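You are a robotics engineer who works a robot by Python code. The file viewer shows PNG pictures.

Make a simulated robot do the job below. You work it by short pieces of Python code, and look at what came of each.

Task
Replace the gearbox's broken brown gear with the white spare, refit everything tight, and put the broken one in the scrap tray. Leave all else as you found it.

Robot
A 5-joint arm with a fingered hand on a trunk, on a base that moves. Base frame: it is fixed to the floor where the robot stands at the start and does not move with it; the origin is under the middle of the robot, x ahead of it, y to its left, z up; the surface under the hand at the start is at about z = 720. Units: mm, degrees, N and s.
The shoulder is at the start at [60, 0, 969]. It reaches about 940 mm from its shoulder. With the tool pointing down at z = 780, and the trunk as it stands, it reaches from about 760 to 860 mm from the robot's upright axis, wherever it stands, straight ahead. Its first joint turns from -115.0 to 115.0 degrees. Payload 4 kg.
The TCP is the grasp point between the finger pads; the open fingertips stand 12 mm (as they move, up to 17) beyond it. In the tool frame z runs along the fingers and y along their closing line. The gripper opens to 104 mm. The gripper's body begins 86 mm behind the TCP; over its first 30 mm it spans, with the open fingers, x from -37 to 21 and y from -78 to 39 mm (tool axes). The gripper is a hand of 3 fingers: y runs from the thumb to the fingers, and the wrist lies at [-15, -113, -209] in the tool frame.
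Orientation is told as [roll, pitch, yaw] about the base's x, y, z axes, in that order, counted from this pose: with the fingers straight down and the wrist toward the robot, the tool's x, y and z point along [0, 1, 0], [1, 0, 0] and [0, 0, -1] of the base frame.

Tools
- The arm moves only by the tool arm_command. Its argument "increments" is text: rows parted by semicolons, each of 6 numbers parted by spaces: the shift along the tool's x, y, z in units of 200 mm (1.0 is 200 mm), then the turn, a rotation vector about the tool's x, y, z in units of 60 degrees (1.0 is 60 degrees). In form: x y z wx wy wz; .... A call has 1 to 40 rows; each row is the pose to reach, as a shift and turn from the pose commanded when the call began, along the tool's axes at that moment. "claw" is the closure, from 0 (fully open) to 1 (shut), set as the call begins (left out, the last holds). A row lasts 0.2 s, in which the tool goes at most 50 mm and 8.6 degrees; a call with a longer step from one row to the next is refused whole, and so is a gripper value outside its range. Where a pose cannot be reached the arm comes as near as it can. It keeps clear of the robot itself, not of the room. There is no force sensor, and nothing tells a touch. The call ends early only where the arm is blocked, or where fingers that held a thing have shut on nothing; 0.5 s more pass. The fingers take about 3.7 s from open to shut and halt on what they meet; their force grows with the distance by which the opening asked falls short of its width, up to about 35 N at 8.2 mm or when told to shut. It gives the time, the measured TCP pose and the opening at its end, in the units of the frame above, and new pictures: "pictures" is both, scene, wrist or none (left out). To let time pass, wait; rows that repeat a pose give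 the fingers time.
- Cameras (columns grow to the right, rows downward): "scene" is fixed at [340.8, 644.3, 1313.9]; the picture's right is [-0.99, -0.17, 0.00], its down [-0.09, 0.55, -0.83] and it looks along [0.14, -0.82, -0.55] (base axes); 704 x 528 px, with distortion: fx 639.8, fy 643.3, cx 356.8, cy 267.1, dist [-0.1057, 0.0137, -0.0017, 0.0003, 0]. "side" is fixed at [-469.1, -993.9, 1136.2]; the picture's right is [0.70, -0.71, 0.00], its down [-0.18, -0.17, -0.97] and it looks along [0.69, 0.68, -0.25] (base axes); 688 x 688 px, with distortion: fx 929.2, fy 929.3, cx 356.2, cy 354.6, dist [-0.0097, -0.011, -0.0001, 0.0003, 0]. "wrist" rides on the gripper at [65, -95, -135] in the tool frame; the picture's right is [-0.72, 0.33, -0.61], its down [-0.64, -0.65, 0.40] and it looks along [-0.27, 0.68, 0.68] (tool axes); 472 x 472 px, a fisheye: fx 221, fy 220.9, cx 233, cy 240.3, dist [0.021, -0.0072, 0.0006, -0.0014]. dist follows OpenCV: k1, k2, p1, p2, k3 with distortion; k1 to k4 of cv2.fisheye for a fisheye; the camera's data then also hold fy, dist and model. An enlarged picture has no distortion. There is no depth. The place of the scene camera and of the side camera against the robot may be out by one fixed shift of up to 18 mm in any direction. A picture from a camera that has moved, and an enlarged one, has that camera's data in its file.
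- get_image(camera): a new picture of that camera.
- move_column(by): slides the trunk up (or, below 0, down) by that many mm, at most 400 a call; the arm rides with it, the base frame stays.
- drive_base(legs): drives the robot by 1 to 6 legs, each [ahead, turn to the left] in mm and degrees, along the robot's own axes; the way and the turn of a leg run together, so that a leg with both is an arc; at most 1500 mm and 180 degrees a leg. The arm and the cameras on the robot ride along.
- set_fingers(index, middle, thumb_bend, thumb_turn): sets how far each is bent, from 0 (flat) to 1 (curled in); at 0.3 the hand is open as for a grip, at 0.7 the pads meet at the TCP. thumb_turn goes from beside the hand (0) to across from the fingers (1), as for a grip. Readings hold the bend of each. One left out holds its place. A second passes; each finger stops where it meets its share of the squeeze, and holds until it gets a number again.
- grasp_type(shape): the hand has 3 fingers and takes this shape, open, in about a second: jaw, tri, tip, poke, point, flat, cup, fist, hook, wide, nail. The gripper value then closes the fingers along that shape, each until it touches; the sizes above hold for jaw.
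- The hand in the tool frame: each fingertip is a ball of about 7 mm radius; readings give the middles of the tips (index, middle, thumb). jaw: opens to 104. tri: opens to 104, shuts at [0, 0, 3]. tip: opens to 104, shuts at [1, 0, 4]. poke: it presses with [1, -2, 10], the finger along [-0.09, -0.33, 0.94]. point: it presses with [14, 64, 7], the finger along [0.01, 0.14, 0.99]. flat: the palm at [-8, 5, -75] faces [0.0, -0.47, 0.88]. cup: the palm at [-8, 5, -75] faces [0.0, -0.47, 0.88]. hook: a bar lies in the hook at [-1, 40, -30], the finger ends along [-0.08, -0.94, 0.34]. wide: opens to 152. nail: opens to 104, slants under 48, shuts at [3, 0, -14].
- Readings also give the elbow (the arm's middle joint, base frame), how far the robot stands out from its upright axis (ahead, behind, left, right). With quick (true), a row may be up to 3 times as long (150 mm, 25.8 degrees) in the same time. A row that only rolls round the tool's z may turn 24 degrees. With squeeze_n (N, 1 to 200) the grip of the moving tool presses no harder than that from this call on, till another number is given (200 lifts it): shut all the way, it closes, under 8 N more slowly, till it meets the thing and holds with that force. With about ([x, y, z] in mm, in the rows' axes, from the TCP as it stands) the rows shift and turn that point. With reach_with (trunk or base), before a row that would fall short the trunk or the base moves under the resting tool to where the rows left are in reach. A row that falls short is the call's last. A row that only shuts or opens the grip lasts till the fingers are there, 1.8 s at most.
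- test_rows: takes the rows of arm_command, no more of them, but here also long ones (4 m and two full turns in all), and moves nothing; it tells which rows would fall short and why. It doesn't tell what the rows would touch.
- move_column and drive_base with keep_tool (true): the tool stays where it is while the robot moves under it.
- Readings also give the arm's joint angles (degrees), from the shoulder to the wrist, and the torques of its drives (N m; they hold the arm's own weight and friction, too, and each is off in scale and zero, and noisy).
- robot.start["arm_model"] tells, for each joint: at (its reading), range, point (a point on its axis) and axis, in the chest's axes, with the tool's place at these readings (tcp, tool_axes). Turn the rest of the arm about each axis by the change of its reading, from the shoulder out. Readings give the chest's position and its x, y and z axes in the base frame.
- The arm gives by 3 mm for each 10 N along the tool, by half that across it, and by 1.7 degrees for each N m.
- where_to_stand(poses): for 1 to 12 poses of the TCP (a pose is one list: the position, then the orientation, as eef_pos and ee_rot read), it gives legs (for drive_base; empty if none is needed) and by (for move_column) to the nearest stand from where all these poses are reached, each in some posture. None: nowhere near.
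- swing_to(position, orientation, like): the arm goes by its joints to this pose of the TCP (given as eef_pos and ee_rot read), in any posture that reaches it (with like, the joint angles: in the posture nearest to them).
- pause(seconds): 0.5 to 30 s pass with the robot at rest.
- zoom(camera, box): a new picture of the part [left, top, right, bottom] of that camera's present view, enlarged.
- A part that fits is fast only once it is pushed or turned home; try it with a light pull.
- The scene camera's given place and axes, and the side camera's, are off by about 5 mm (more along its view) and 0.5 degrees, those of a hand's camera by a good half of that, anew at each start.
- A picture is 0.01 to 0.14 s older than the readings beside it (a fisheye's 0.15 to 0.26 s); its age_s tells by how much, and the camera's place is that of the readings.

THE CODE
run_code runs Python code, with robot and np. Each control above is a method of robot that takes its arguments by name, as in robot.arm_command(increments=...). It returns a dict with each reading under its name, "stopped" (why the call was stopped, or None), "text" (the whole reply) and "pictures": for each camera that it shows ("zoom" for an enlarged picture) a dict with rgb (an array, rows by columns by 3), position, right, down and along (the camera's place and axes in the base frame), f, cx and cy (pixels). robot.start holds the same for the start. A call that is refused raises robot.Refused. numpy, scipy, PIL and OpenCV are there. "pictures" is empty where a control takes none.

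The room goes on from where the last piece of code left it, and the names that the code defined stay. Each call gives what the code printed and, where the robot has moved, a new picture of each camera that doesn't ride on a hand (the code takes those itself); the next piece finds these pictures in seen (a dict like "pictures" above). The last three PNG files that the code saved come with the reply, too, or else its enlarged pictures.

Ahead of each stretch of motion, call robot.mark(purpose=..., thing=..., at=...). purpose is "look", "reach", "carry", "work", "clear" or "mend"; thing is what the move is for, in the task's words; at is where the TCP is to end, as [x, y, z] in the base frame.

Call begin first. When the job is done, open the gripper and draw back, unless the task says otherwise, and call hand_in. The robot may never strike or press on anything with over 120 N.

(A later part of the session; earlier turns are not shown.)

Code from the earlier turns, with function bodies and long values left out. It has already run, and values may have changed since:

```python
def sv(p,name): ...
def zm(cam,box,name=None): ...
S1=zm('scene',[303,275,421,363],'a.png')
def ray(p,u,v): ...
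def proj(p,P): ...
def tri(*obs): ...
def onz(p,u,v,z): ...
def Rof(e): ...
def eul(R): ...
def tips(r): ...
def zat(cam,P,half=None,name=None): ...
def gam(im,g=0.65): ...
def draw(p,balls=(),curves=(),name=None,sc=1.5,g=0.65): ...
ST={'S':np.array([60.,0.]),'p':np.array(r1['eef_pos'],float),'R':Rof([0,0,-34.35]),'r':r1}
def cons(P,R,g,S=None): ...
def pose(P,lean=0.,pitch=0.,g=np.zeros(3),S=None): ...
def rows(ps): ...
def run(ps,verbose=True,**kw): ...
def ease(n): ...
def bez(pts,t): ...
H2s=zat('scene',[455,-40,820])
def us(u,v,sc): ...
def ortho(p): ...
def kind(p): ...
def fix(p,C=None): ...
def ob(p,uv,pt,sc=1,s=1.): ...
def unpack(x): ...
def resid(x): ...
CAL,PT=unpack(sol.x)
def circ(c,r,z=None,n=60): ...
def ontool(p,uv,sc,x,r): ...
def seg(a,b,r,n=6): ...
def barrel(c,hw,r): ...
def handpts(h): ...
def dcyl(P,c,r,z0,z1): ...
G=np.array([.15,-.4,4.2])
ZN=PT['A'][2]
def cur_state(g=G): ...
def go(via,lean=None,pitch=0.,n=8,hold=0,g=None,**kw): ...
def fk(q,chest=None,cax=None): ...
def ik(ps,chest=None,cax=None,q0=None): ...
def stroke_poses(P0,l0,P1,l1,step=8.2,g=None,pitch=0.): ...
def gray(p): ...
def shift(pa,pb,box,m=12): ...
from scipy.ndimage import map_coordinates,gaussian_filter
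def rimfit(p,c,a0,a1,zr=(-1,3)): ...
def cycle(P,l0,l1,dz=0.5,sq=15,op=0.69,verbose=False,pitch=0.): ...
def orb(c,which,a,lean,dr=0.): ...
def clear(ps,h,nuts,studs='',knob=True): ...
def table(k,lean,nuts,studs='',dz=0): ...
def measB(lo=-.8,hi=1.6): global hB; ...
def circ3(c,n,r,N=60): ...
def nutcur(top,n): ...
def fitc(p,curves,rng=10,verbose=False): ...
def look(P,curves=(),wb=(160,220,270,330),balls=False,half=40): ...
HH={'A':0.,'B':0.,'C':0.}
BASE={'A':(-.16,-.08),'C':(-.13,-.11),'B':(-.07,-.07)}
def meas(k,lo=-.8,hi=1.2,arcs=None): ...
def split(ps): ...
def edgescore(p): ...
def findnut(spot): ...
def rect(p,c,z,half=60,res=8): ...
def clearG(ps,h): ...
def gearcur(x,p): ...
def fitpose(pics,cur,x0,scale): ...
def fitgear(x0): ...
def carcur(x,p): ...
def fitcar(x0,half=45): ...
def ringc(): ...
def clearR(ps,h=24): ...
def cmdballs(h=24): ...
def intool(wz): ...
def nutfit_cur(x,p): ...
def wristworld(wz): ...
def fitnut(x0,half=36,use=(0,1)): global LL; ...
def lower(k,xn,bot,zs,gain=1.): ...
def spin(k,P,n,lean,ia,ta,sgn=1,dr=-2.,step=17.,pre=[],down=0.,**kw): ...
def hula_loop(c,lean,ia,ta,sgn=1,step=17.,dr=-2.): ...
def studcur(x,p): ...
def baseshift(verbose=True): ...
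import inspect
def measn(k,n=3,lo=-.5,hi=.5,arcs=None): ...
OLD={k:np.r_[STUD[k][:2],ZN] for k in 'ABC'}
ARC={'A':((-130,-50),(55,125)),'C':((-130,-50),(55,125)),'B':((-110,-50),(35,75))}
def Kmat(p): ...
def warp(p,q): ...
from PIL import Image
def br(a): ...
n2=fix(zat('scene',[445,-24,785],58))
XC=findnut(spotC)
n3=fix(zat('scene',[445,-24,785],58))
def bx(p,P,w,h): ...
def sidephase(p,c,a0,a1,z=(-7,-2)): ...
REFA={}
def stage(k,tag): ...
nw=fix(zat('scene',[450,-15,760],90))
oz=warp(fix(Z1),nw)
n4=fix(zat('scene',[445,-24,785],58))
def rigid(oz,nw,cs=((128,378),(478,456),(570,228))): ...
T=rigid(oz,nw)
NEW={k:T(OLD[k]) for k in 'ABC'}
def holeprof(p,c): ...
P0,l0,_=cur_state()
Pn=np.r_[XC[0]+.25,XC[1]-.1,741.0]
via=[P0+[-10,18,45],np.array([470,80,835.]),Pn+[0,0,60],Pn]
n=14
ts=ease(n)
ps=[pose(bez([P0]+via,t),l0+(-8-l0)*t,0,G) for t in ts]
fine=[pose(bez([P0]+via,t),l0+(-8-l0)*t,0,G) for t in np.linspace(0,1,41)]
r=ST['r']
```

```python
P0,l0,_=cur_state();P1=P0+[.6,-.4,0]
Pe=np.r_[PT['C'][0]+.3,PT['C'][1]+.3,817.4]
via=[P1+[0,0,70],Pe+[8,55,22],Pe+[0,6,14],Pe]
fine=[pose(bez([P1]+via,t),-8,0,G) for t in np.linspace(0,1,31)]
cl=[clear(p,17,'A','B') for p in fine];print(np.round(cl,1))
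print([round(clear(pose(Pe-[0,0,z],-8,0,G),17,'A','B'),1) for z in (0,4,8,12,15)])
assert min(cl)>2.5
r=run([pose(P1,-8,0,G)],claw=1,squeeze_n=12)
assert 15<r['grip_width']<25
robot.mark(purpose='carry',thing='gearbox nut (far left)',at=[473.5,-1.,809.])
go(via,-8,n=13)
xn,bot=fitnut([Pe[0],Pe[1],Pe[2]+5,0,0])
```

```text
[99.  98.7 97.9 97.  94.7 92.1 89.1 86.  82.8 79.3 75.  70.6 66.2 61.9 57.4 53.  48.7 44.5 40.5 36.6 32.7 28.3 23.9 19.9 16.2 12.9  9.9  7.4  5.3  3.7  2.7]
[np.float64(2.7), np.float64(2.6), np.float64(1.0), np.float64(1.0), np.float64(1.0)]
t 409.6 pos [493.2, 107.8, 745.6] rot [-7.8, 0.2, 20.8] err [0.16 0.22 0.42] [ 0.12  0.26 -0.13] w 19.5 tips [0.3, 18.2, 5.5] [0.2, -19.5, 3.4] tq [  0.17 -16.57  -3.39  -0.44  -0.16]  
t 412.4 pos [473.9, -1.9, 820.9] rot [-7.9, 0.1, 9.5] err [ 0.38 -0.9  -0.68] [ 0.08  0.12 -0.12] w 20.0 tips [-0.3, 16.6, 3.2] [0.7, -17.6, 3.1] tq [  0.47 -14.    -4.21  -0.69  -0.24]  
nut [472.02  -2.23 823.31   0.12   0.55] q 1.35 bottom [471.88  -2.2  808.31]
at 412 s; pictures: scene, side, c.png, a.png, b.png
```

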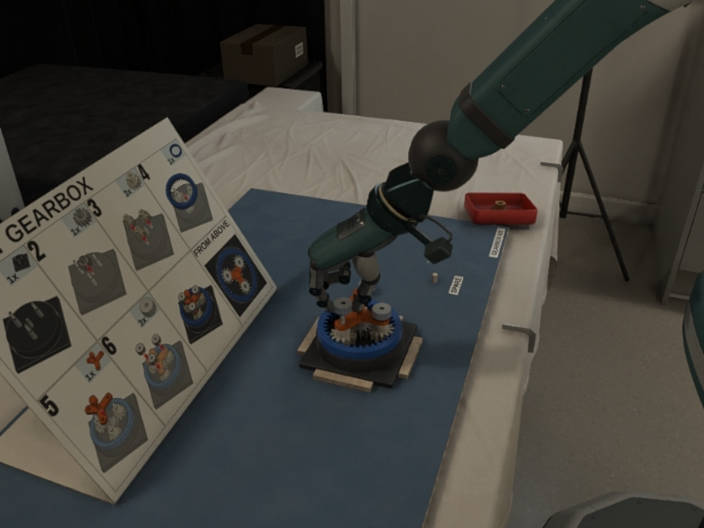

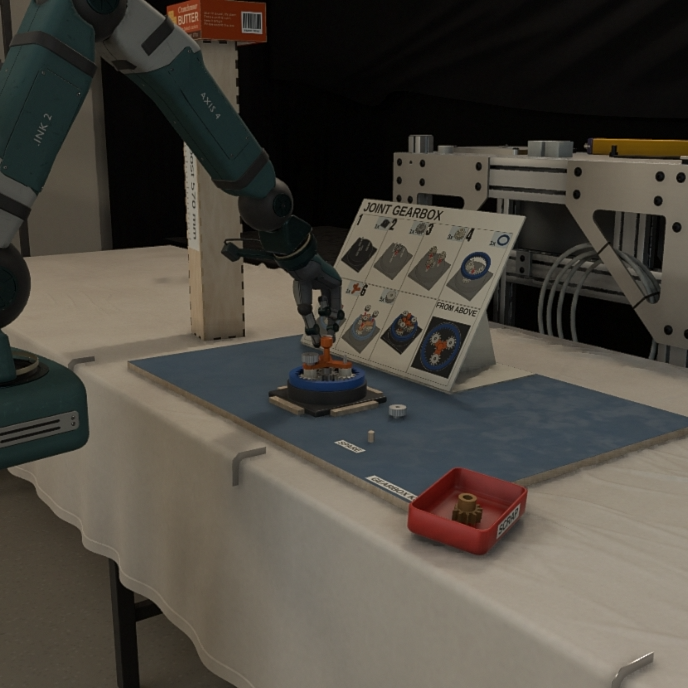

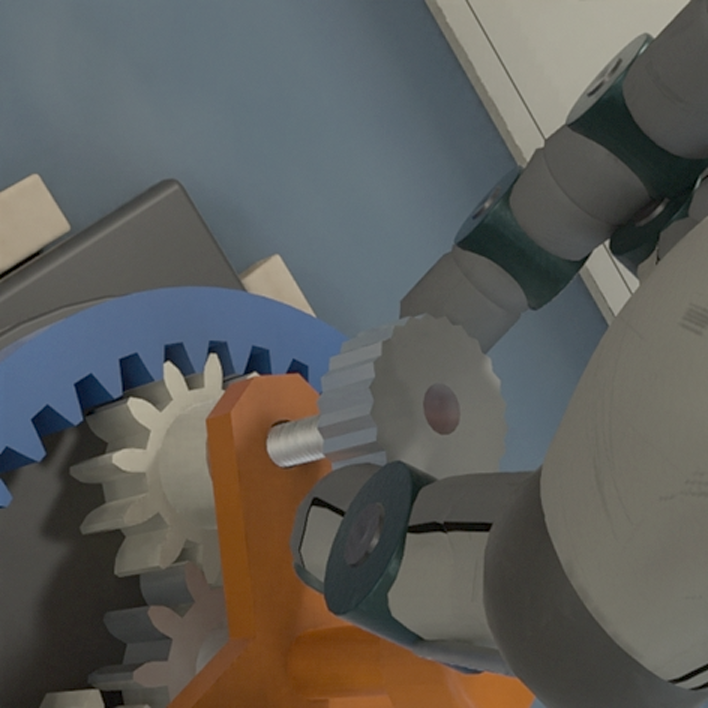

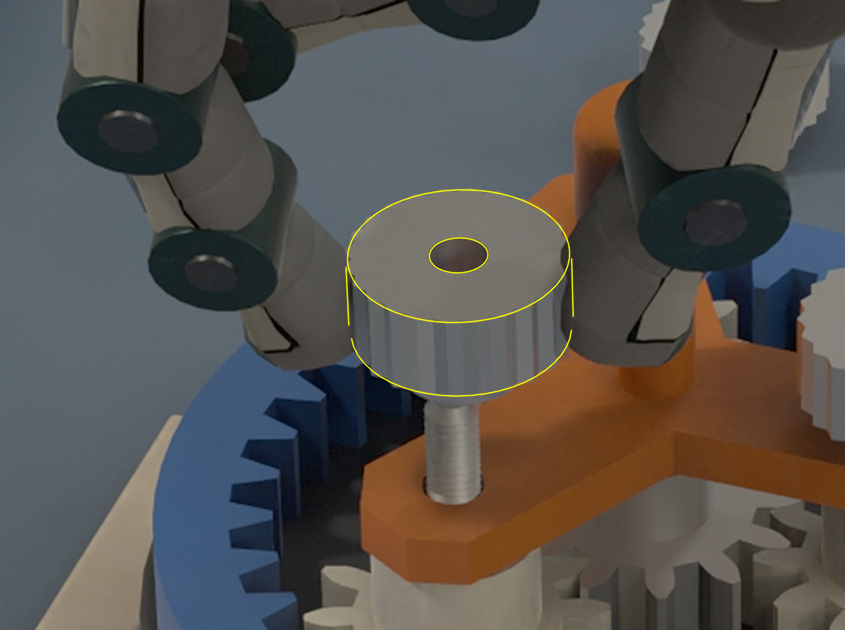

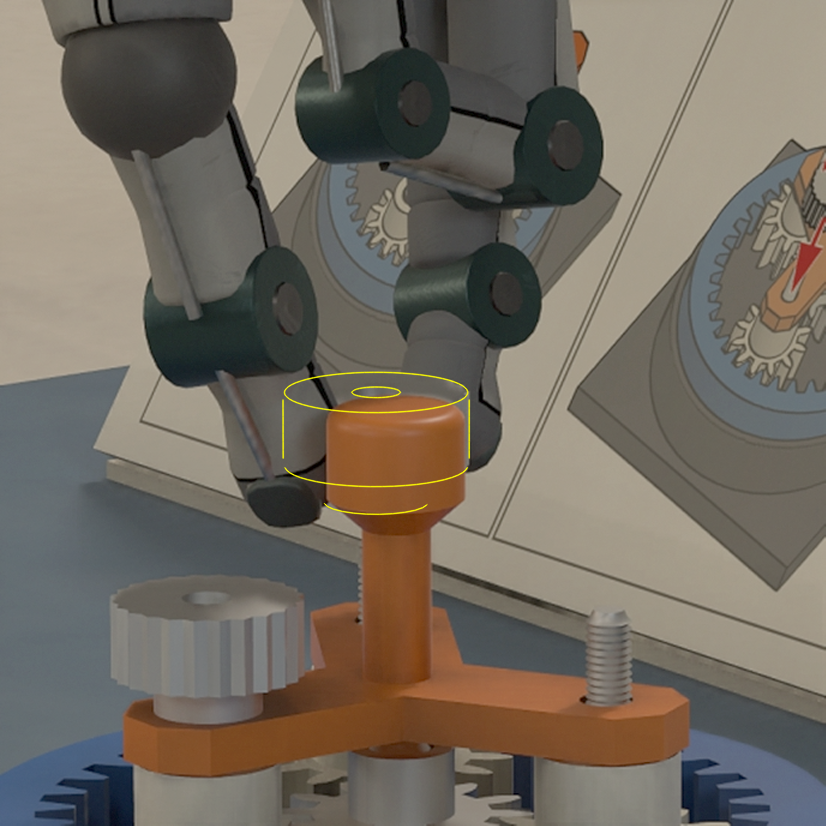

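```python
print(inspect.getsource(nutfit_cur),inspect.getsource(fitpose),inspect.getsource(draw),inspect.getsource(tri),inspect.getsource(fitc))
d=fix(zat('side',xn[:3]-[0,0,8],22));Image.fromarray(br(d['rgb'])).save('b.png')
w=fix(zm('wrist',[185,245,265,325]))
draw(w,[],nutfit_cur(xn,w)+[circ(PT['C'],3.45,791.8)],'c.png',1.8)
draw(d,[],nutfit_cur(xn,d),'a.png',1)
```

```text
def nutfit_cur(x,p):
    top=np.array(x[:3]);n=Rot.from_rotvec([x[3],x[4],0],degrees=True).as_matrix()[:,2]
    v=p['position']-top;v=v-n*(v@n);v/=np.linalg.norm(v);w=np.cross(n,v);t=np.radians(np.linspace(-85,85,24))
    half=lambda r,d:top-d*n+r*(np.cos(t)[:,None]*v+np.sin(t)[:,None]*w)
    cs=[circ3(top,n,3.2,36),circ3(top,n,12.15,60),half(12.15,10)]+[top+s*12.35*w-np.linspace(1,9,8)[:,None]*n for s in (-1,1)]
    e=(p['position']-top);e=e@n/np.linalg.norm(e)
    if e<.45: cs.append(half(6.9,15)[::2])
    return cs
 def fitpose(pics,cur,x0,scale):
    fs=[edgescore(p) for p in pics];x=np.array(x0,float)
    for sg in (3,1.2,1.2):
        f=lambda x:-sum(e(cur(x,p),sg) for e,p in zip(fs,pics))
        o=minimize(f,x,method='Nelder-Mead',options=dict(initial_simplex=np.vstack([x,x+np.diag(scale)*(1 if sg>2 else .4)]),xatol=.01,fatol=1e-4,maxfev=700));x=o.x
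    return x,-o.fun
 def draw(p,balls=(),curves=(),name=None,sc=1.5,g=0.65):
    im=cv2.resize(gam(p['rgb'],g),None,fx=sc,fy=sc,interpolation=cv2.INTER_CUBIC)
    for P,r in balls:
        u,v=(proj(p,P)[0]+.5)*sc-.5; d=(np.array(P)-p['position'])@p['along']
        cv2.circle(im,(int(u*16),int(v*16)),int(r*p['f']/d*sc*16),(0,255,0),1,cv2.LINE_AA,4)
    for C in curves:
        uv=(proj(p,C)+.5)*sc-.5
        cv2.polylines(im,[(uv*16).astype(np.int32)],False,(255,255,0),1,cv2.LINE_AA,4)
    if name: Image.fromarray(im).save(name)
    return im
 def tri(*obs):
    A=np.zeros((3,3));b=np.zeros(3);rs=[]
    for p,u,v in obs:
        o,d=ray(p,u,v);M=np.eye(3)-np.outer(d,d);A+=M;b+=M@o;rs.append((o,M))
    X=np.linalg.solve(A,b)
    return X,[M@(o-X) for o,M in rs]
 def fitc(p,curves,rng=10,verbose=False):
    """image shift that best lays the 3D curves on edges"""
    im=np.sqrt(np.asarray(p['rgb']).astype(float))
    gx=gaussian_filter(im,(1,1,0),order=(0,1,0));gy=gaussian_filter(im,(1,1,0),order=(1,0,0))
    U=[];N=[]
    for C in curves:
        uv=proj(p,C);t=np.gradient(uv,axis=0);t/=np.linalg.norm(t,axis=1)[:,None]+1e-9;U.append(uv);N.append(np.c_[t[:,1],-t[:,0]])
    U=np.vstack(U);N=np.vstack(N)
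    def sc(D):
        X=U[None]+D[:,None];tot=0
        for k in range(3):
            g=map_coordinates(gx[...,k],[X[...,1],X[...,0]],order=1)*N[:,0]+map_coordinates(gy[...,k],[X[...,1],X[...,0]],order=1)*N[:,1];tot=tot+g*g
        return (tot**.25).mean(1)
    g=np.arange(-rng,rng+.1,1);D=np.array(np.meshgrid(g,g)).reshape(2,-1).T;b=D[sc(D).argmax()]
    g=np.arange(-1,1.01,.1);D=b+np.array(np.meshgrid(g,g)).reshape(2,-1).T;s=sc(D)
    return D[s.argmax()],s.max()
at 412 s; pictures: b.png, c.png, a.png
```

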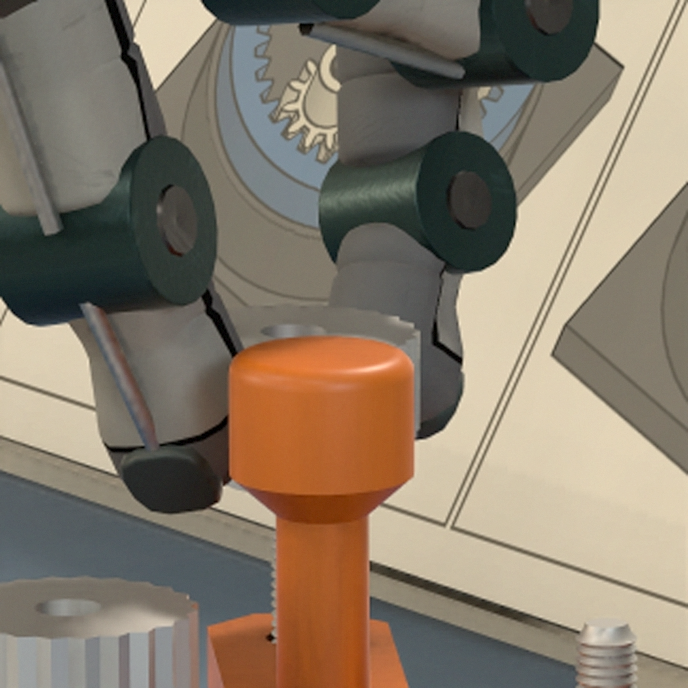

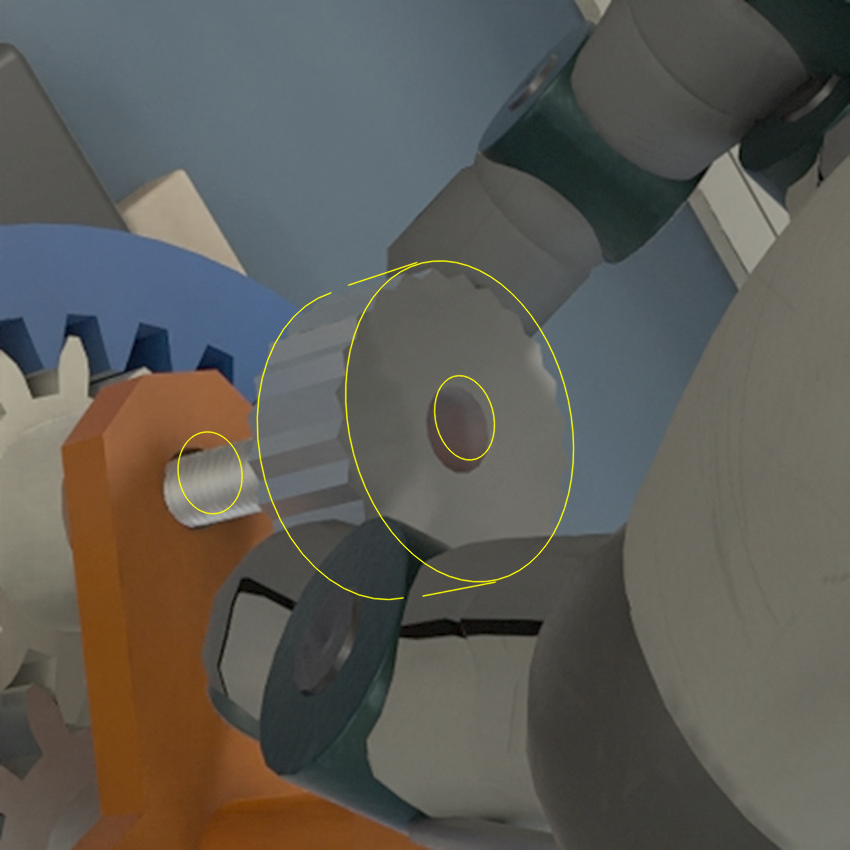

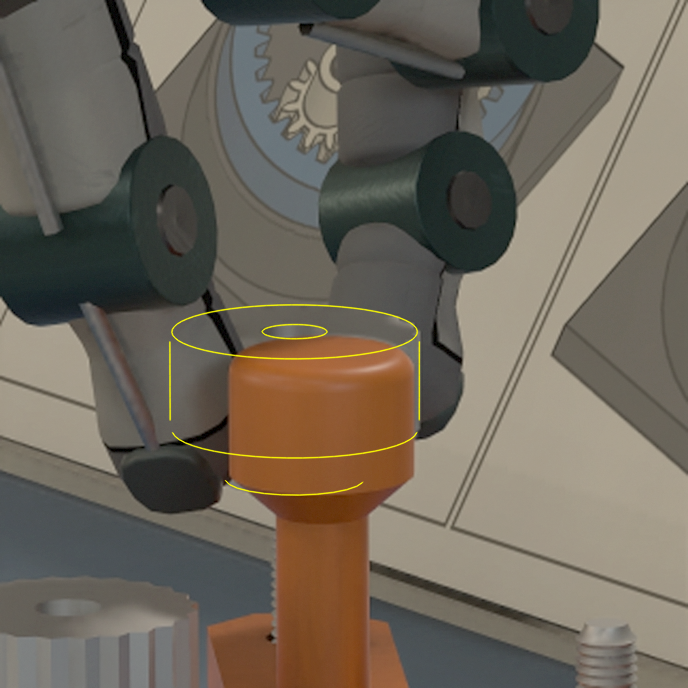

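```python
xn,bot=lower('C',xn,bot,[1.5,3,4.5,6],.85)
w=fix(zm('wrist',[185,245,265,325]))
draw(w,[],nutfit_cur(xn,w)+[circ(PT['C'],3.45,791.8)],'c.png',1.8)
```

```text
t 413.7 pos [472.8, -0.1, 815.1] rot [-7.9, 0.0, 9.5] err [-1.59  0.56 -0.48] [ 0.1   0.02 -0.16] w 20.0 tips [-0.3, 16.6, 3.2] [0.7, -17.6, 3.1] tq [  0.57 -14.05  -4.29  -0.67  -0.22]  
nut [472.86  -1.7  817.19  -0.21   0.64] q 1.29 bottom [472.69  -1.76 802.19]
at 414 s; pictures: scene, side, a.png, b.png, c.png
```

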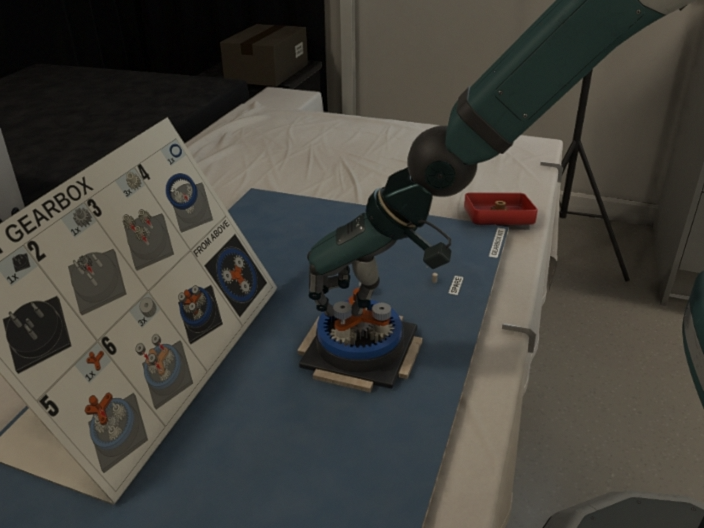

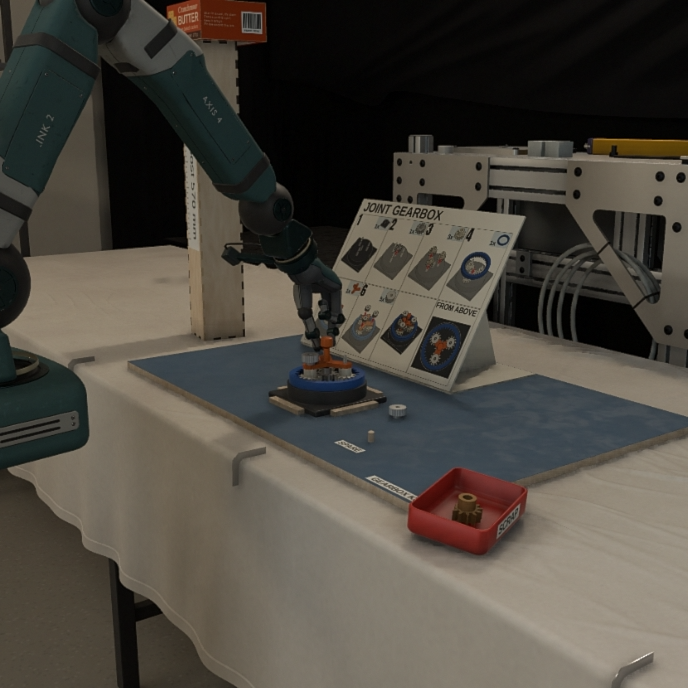

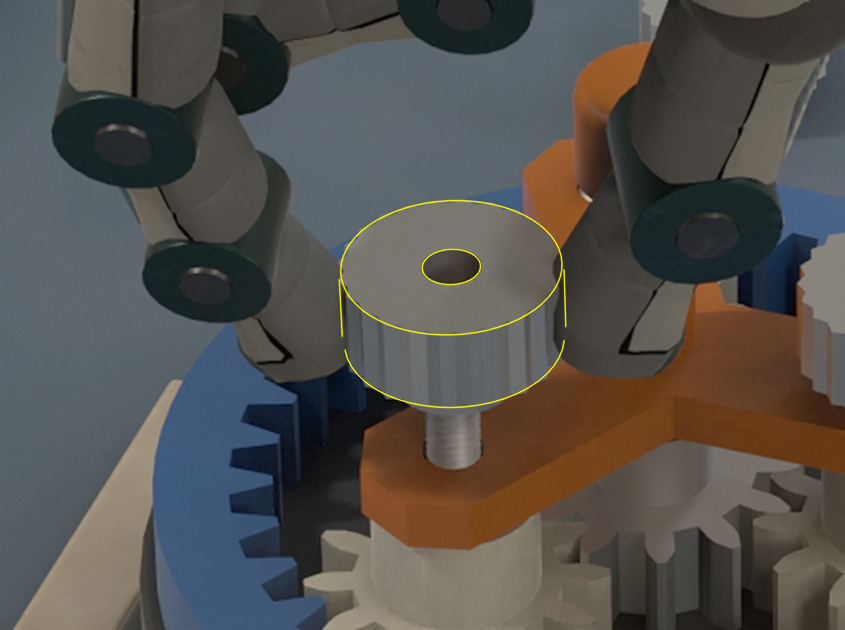

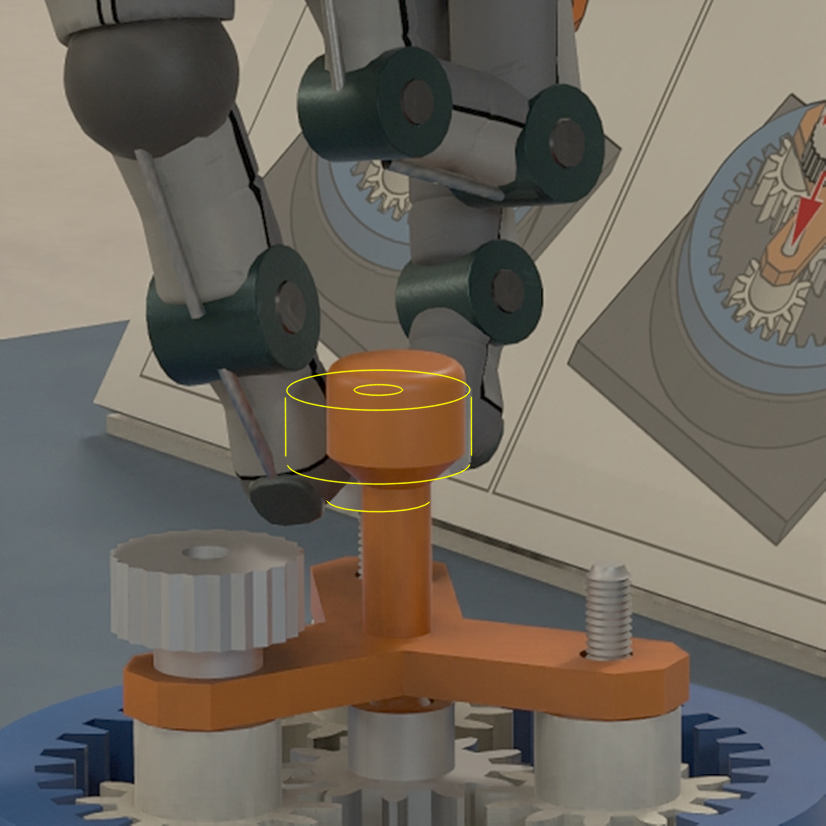

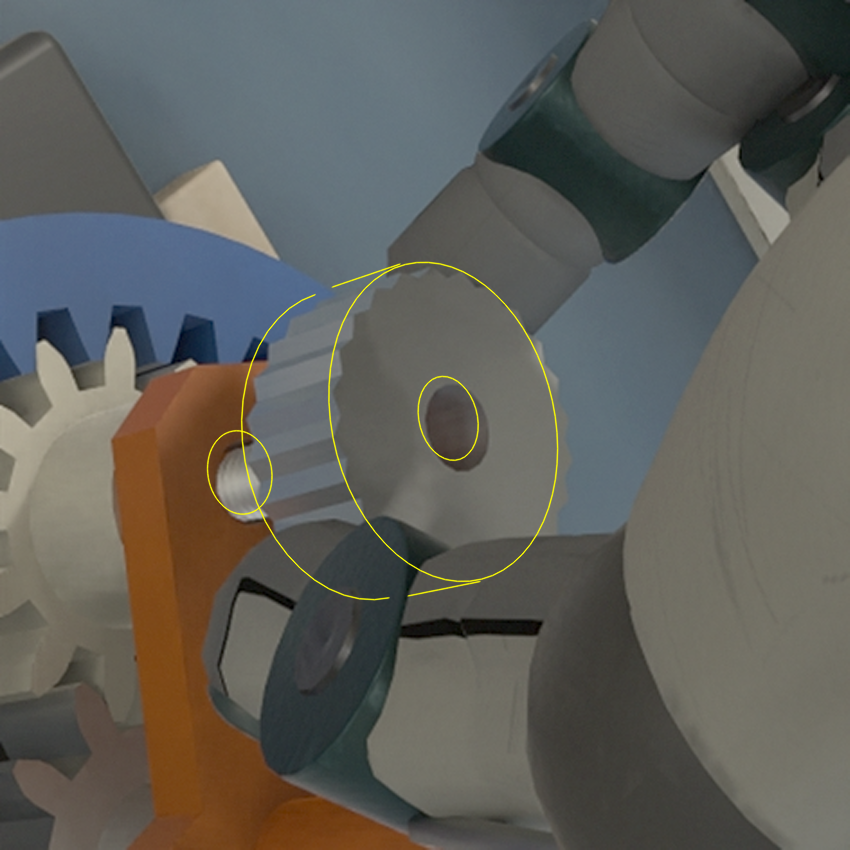

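```python
xn,bot=lower('C',xn,bot,[2,4,6,7.3,8.2],.5)
if xn[2]<810.6:
    robot.mark(purpose='work',thing='gearbox nut (far left)',at=[473.5,-2.,807.5])
    P0,l0,_=cur_state()
    run(stroke_poses(P0,l0,P0,4))
    HH['C']=3.0;BASE['C']=(0.0,0.05);meas('C',-.6,.8)
    xn,bot=fitnut(xn)
```

```text
t 415.0 pos [472.8, -1.7, 808.4] rot [-7.9, 0.0, 9.5] err [-1.7  -1.02  1.02] [ 0.1   0.02 -0.15] w 19.7 tips [-0.3, 16.6, 3.2] [0.7, -17.6, 3.1] tq [  0.64 -13.8   -4.12  -0.54  -0.15]  
nut [473.27  -2.18 809.41   0.22   0.75] q 1.33 bottom [473.07  -2.12 794.41]
t 416.1 pos [472.8, -2.0, 808.6] rot [3.9, 0.3, -7.6] err [-1.71 -0.33  1.22] [-0.06  0.31 -0.04] w 18.2 tips [-0.3, 16.6, 3.2] [0.7, -17.6, 3.1] tq [ -0.41 -14.66  -3.73  -0.87  -0.15]  
C [2.83 5.5  0.26 0.06] [ 2.87 10.6   0.24  0.06] hole dx -1.8 h 2.98 (1.32) => h 2.83 dh -0.17
nut [473.19  -1.91 809.64   0.27  -0.39] q 1.34 bottom [473.29  -1.84 794.64]
at 416 s; pictures: scene, side, c.png, a.png, b.png
```

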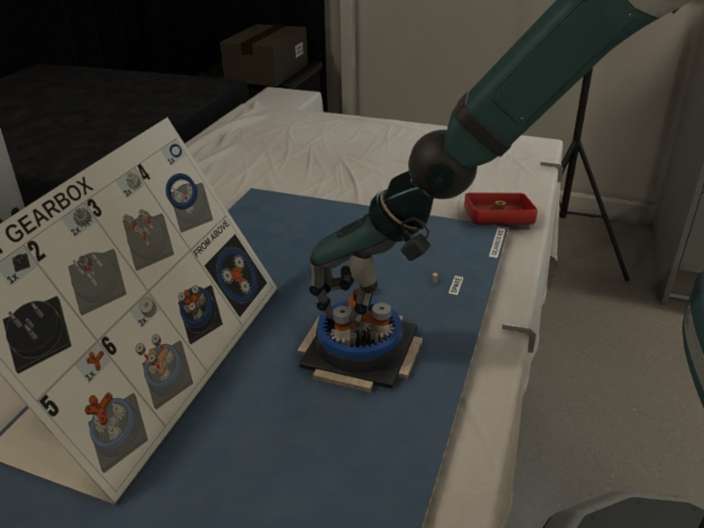

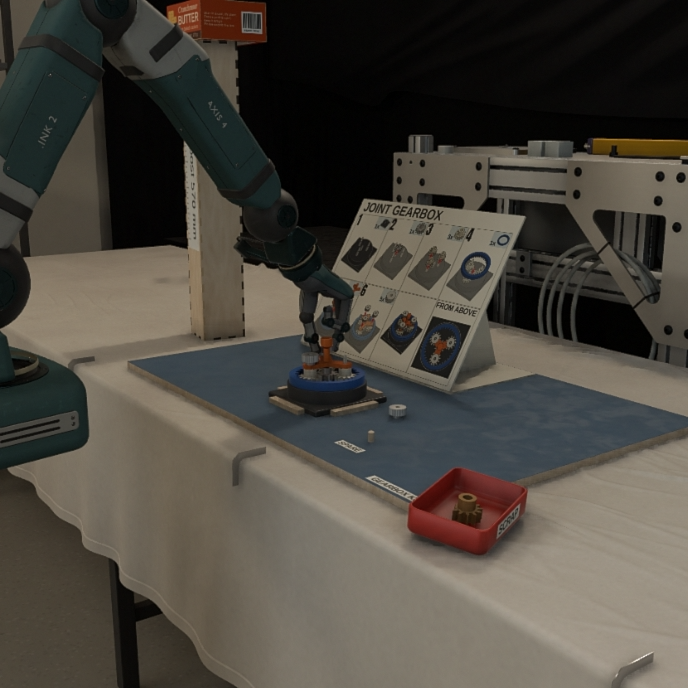

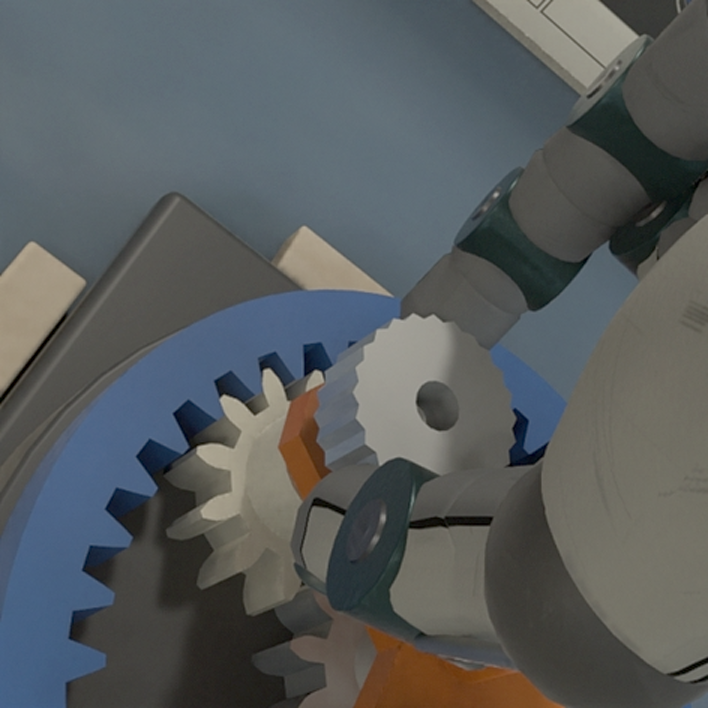

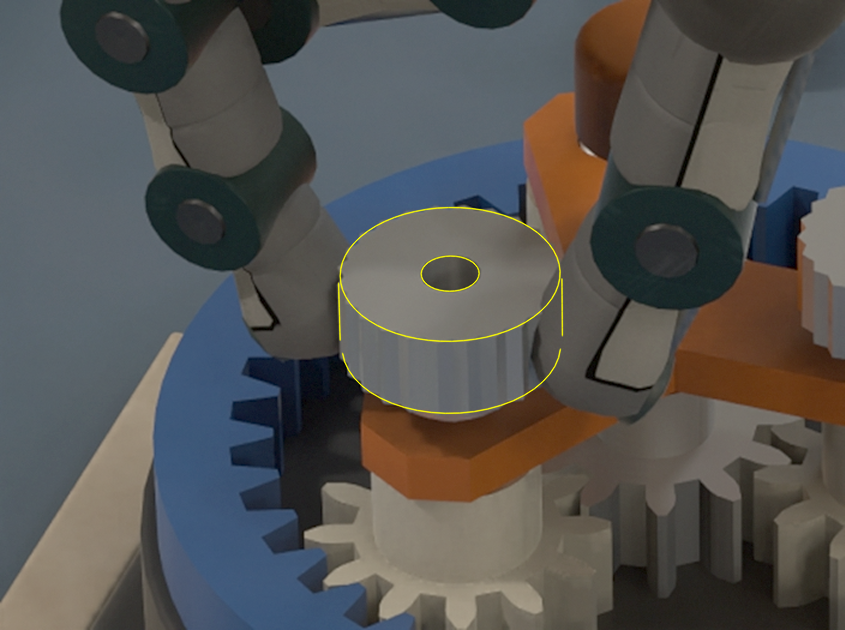

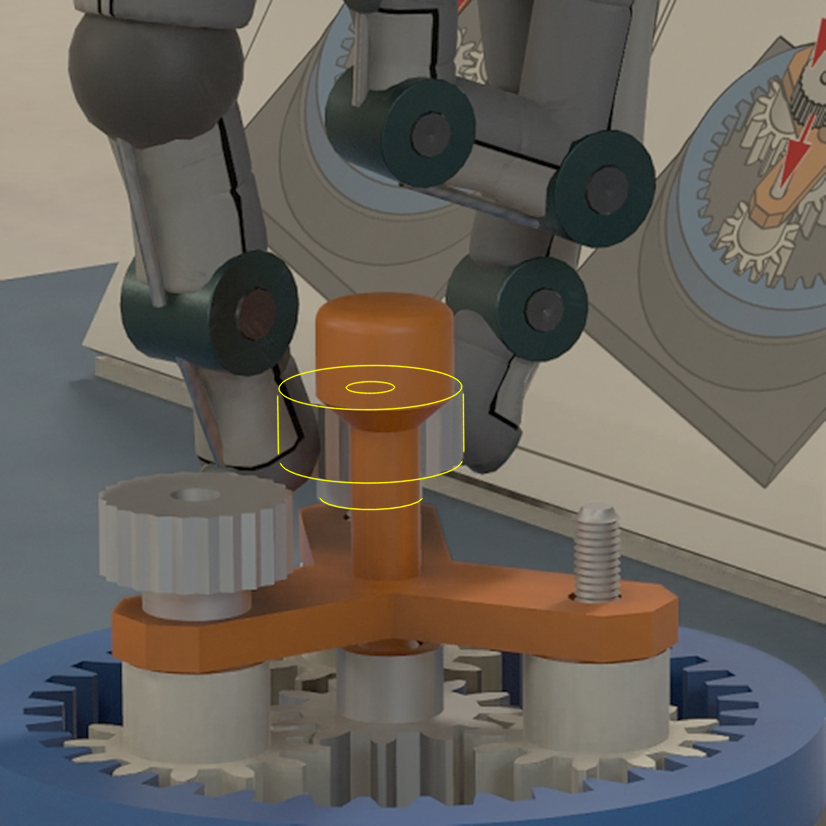

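```python
PC=PT['C']+[.3,.3,-5.0]
def chk(k,P,lean,ia,ta,nuts,studs,h=0):
    I,T=hula_loop(P+[0,0,h],lean,ia,ta,-1,17.5,-3);ps=T+I+T[:1];o=[]
    for a,b in zip(ps,ps[1:]): o.append(min(clear((a[0]+(b[0]-a[0])*t,a[1]),24,nuts,studs) for t in np.linspace(0,1,6)))
    print(np.round(o,1))
chk('C',PC,1,(0,72),(8,100),'A','B',2.8);chk('C',PC,1,(0,72),(8,100),'A','B',0)
```

```text
[ 4.1  4.7  8.6 12.  14.7 16.5 17.  17.1 18.5  8.8  7.9  7.2  6.5  6.   4.   4.2  4.6]
[ 4.1  4.6  8.5 12.  14.7 16.5 17.  17.1 17.8  7.2  6.2  5.   4.   3.5  3.   3.   4.6]
at 416 s; pictures: none, as the robot has not moved
```

```python
spin('C',PC,1,1,(0,72),(8,100),sgn=-1,dr=-3,step=17.5,pre=[(ST['p'],ST['R'])],claw=.69,squeeze_n=30)
def gshift():
    p=fix(zat('scene',[450,-15,760],90));print('plate',[np.round(shift(nw,p,(u-16,v-16,u+16,v+18),8),2) for u,v in ((128,378),(478,456),(570,228))])
gshift()
xn,bot=fitnut([*PT['C'][:2],ZN+HH['C'],0,0])
```

```text
t 421.0 pos [469.6, -4.8, 809.3] rot [0.9, 0.0, -3.5] err [-0.66 -1.2   0.29] [-0.1   0.01 -0.  ] w 33.4 tips [-1.5, 22.6, 4.4] [-0.4, -24.0, 3.0] tq [  0.8  -13.52  -4.24  -0.41  -0.22]  
C [2.48 5.6  0.25 0.06] [ 2.5  10.8   0.24  0.07] hole dx -1.8 h 2.60 (1.25) => h 2.47 dh -0.36
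plate [array([ 0.03, -0.05,  1.  ]), array([-0.01, -0.06,  0.99]), array([0., 0., 1.])]
nut [473.15  -1.83 809.33  -0.09  -0.14] q 1.47 bottom [473.18  -1.86 794.33]
at 421 s; pictures: scene, side, c.png, a.png, b.png
```

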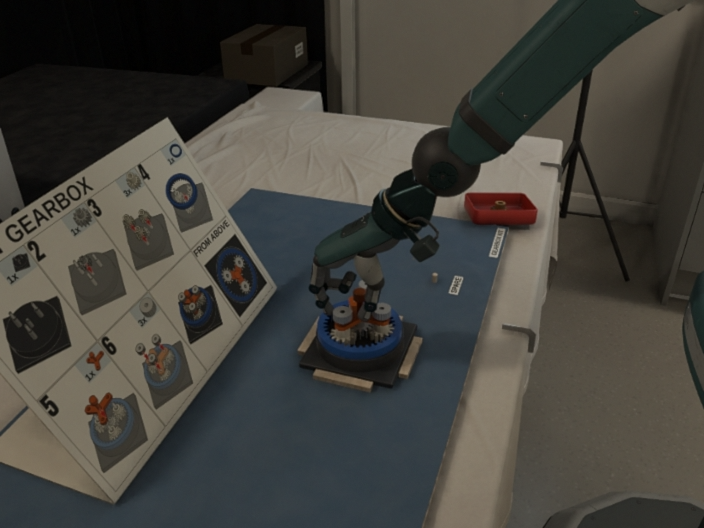

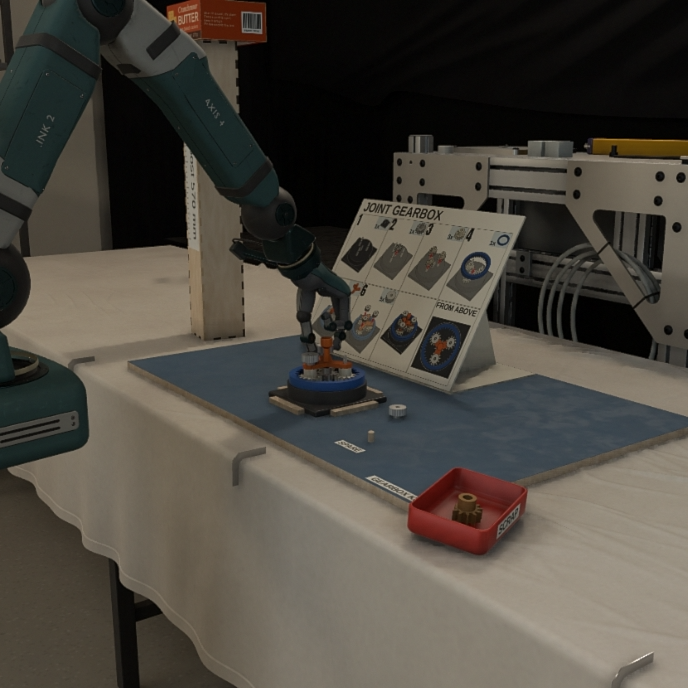

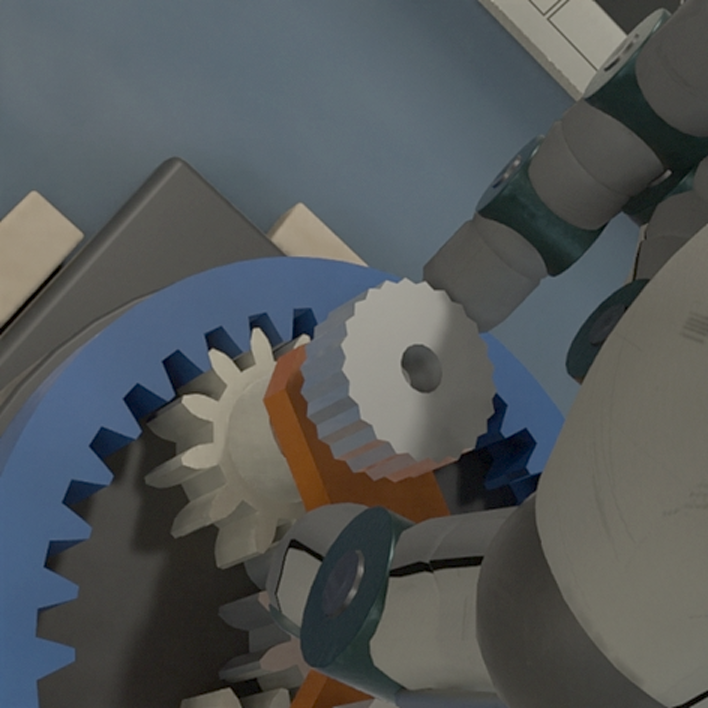

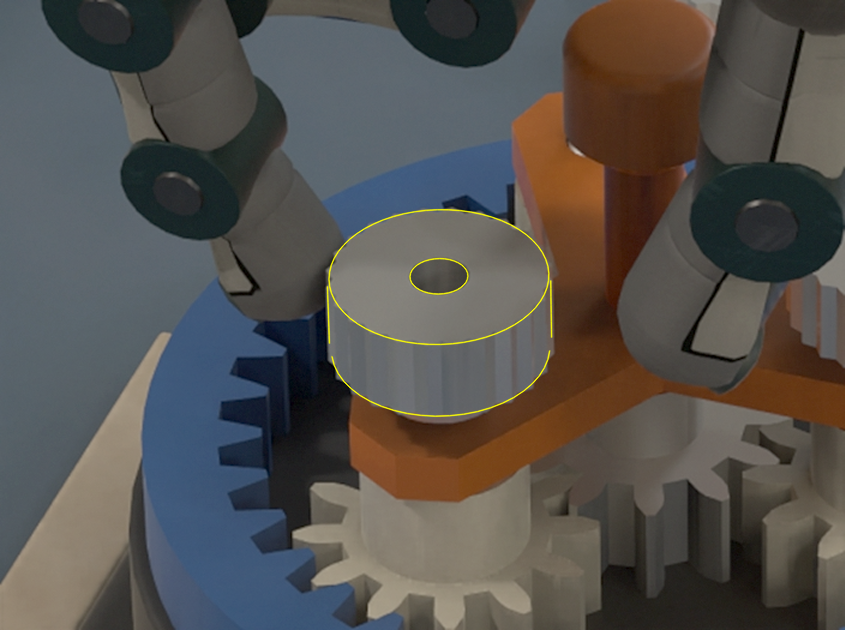

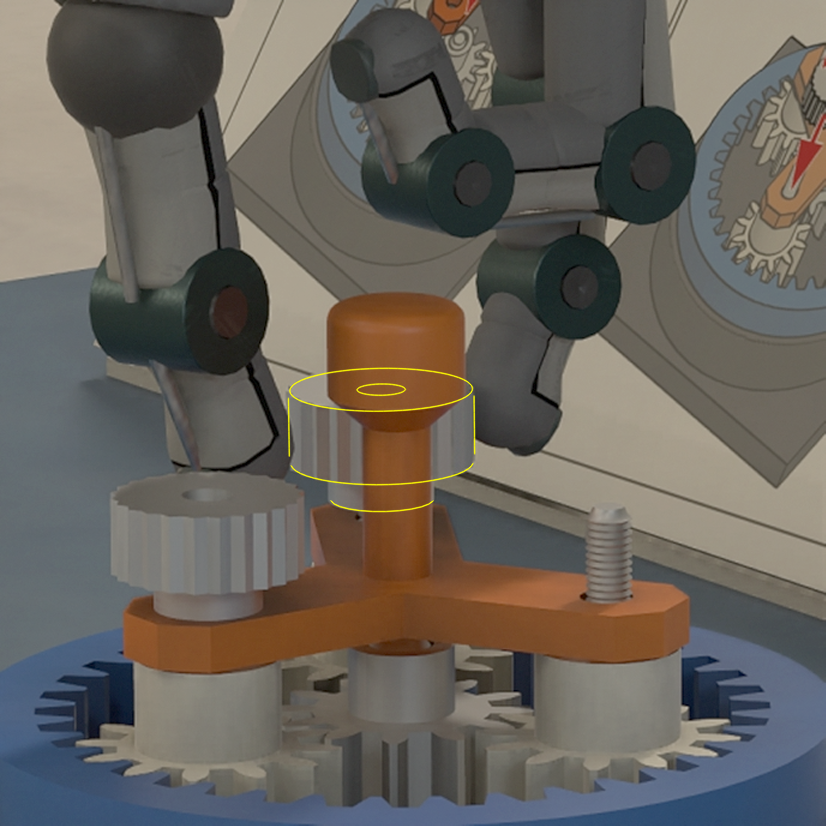

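```python
PT['C'][:2]=[473.15,-1.83];PC=PT['C']+[.2,.3,-5.0]
def gmove():
    p=fix(zat('scene',[450,-15,760],90));o=[shift(nw,p,(u-16,v-16,u+16,v+18),8) for u,v in ((128,378),(478,456))];m=max(np.hypot(*x[:2]) for x in o);print('plate px %.2f'%m);return m
for i in range(8):
    if HH['C']<.42: break
    n=2 if HH['C']>1.0 else 1
    dh=spin('C',PC,n,1,(0,72),(8,100),sgn=-1,dr=-3,step=17.5)
    if gmove()>.8 or dh>-.15*n or ST['r']['fingertips'][0][1]>27: break
xn,bot=fitnut([*PT['C'][:2],ZN+HH['C'],0,0])
```

```text
t 428.7 pos [470.7, -3.6, 808.3] rot [0.9, 0.1, -3.4] err [0.29 0.03 0.05] [-0.09  0.11  0.1 ] w 31.3 tips [-0.6, 22.1, 4.4] [-0.4, -24.0, 3.0] tq [  0.36 -13.39  -3.74  -0.51  -0.19]  
C [1.82 2.   0.26 0.04] [1.82 9.3  0.27 0.03] hole dx -0.2 h 1.91 (1.28) => h 1.79 dh -0.68
plate px 0.18
t 436.4 pos [470.8, -5.2, 807.3] rot [1.1, 0.1, -3.6] err [ 0.39 -1.57 -0.28] [ 0.11  0.09 -0.1 ] w 30.5 tips [-0.9, 21.8, 3.7] [-0.4, -24.0, 3.0] tq [  0.82 -13.58  -3.98  -0.49  -0.2 ]  
C [ 1.09 14.3   0.26  0.08] [1.08 6.2  0.27 0.04] hole dx -0.2 h 1.16 (1.24) => h 1.04 dh -0.75
plate px 0.22
t 444.1 pos [469.7, -3.8, 807.0] rot [1.1, 0.1, -3.7] err [-0.71 -0.17  0.17] [ 0.11  0.09 -0.2 ] w 31.0 tips [0.0, 22.1, 3.2] [-1.3, -24.0, 3.0] tq [  0.48 -13.41  -3.38  -0.43  -0.25]  
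C [0.17 7.4  0.27 0.05] [ 0.19 14.5   0.27  0.03] hole dx -0.1 h 0.30 (1.15) => h 0.15 dh -0.89
plate px 0.34
nut [473.15  -1.87 807.01  -0.11   0.64] q 1.47 bottom [472.98  -1.9  792.01]
at 444 s; pictures: scene, side, c.png, a.png, b.png
```

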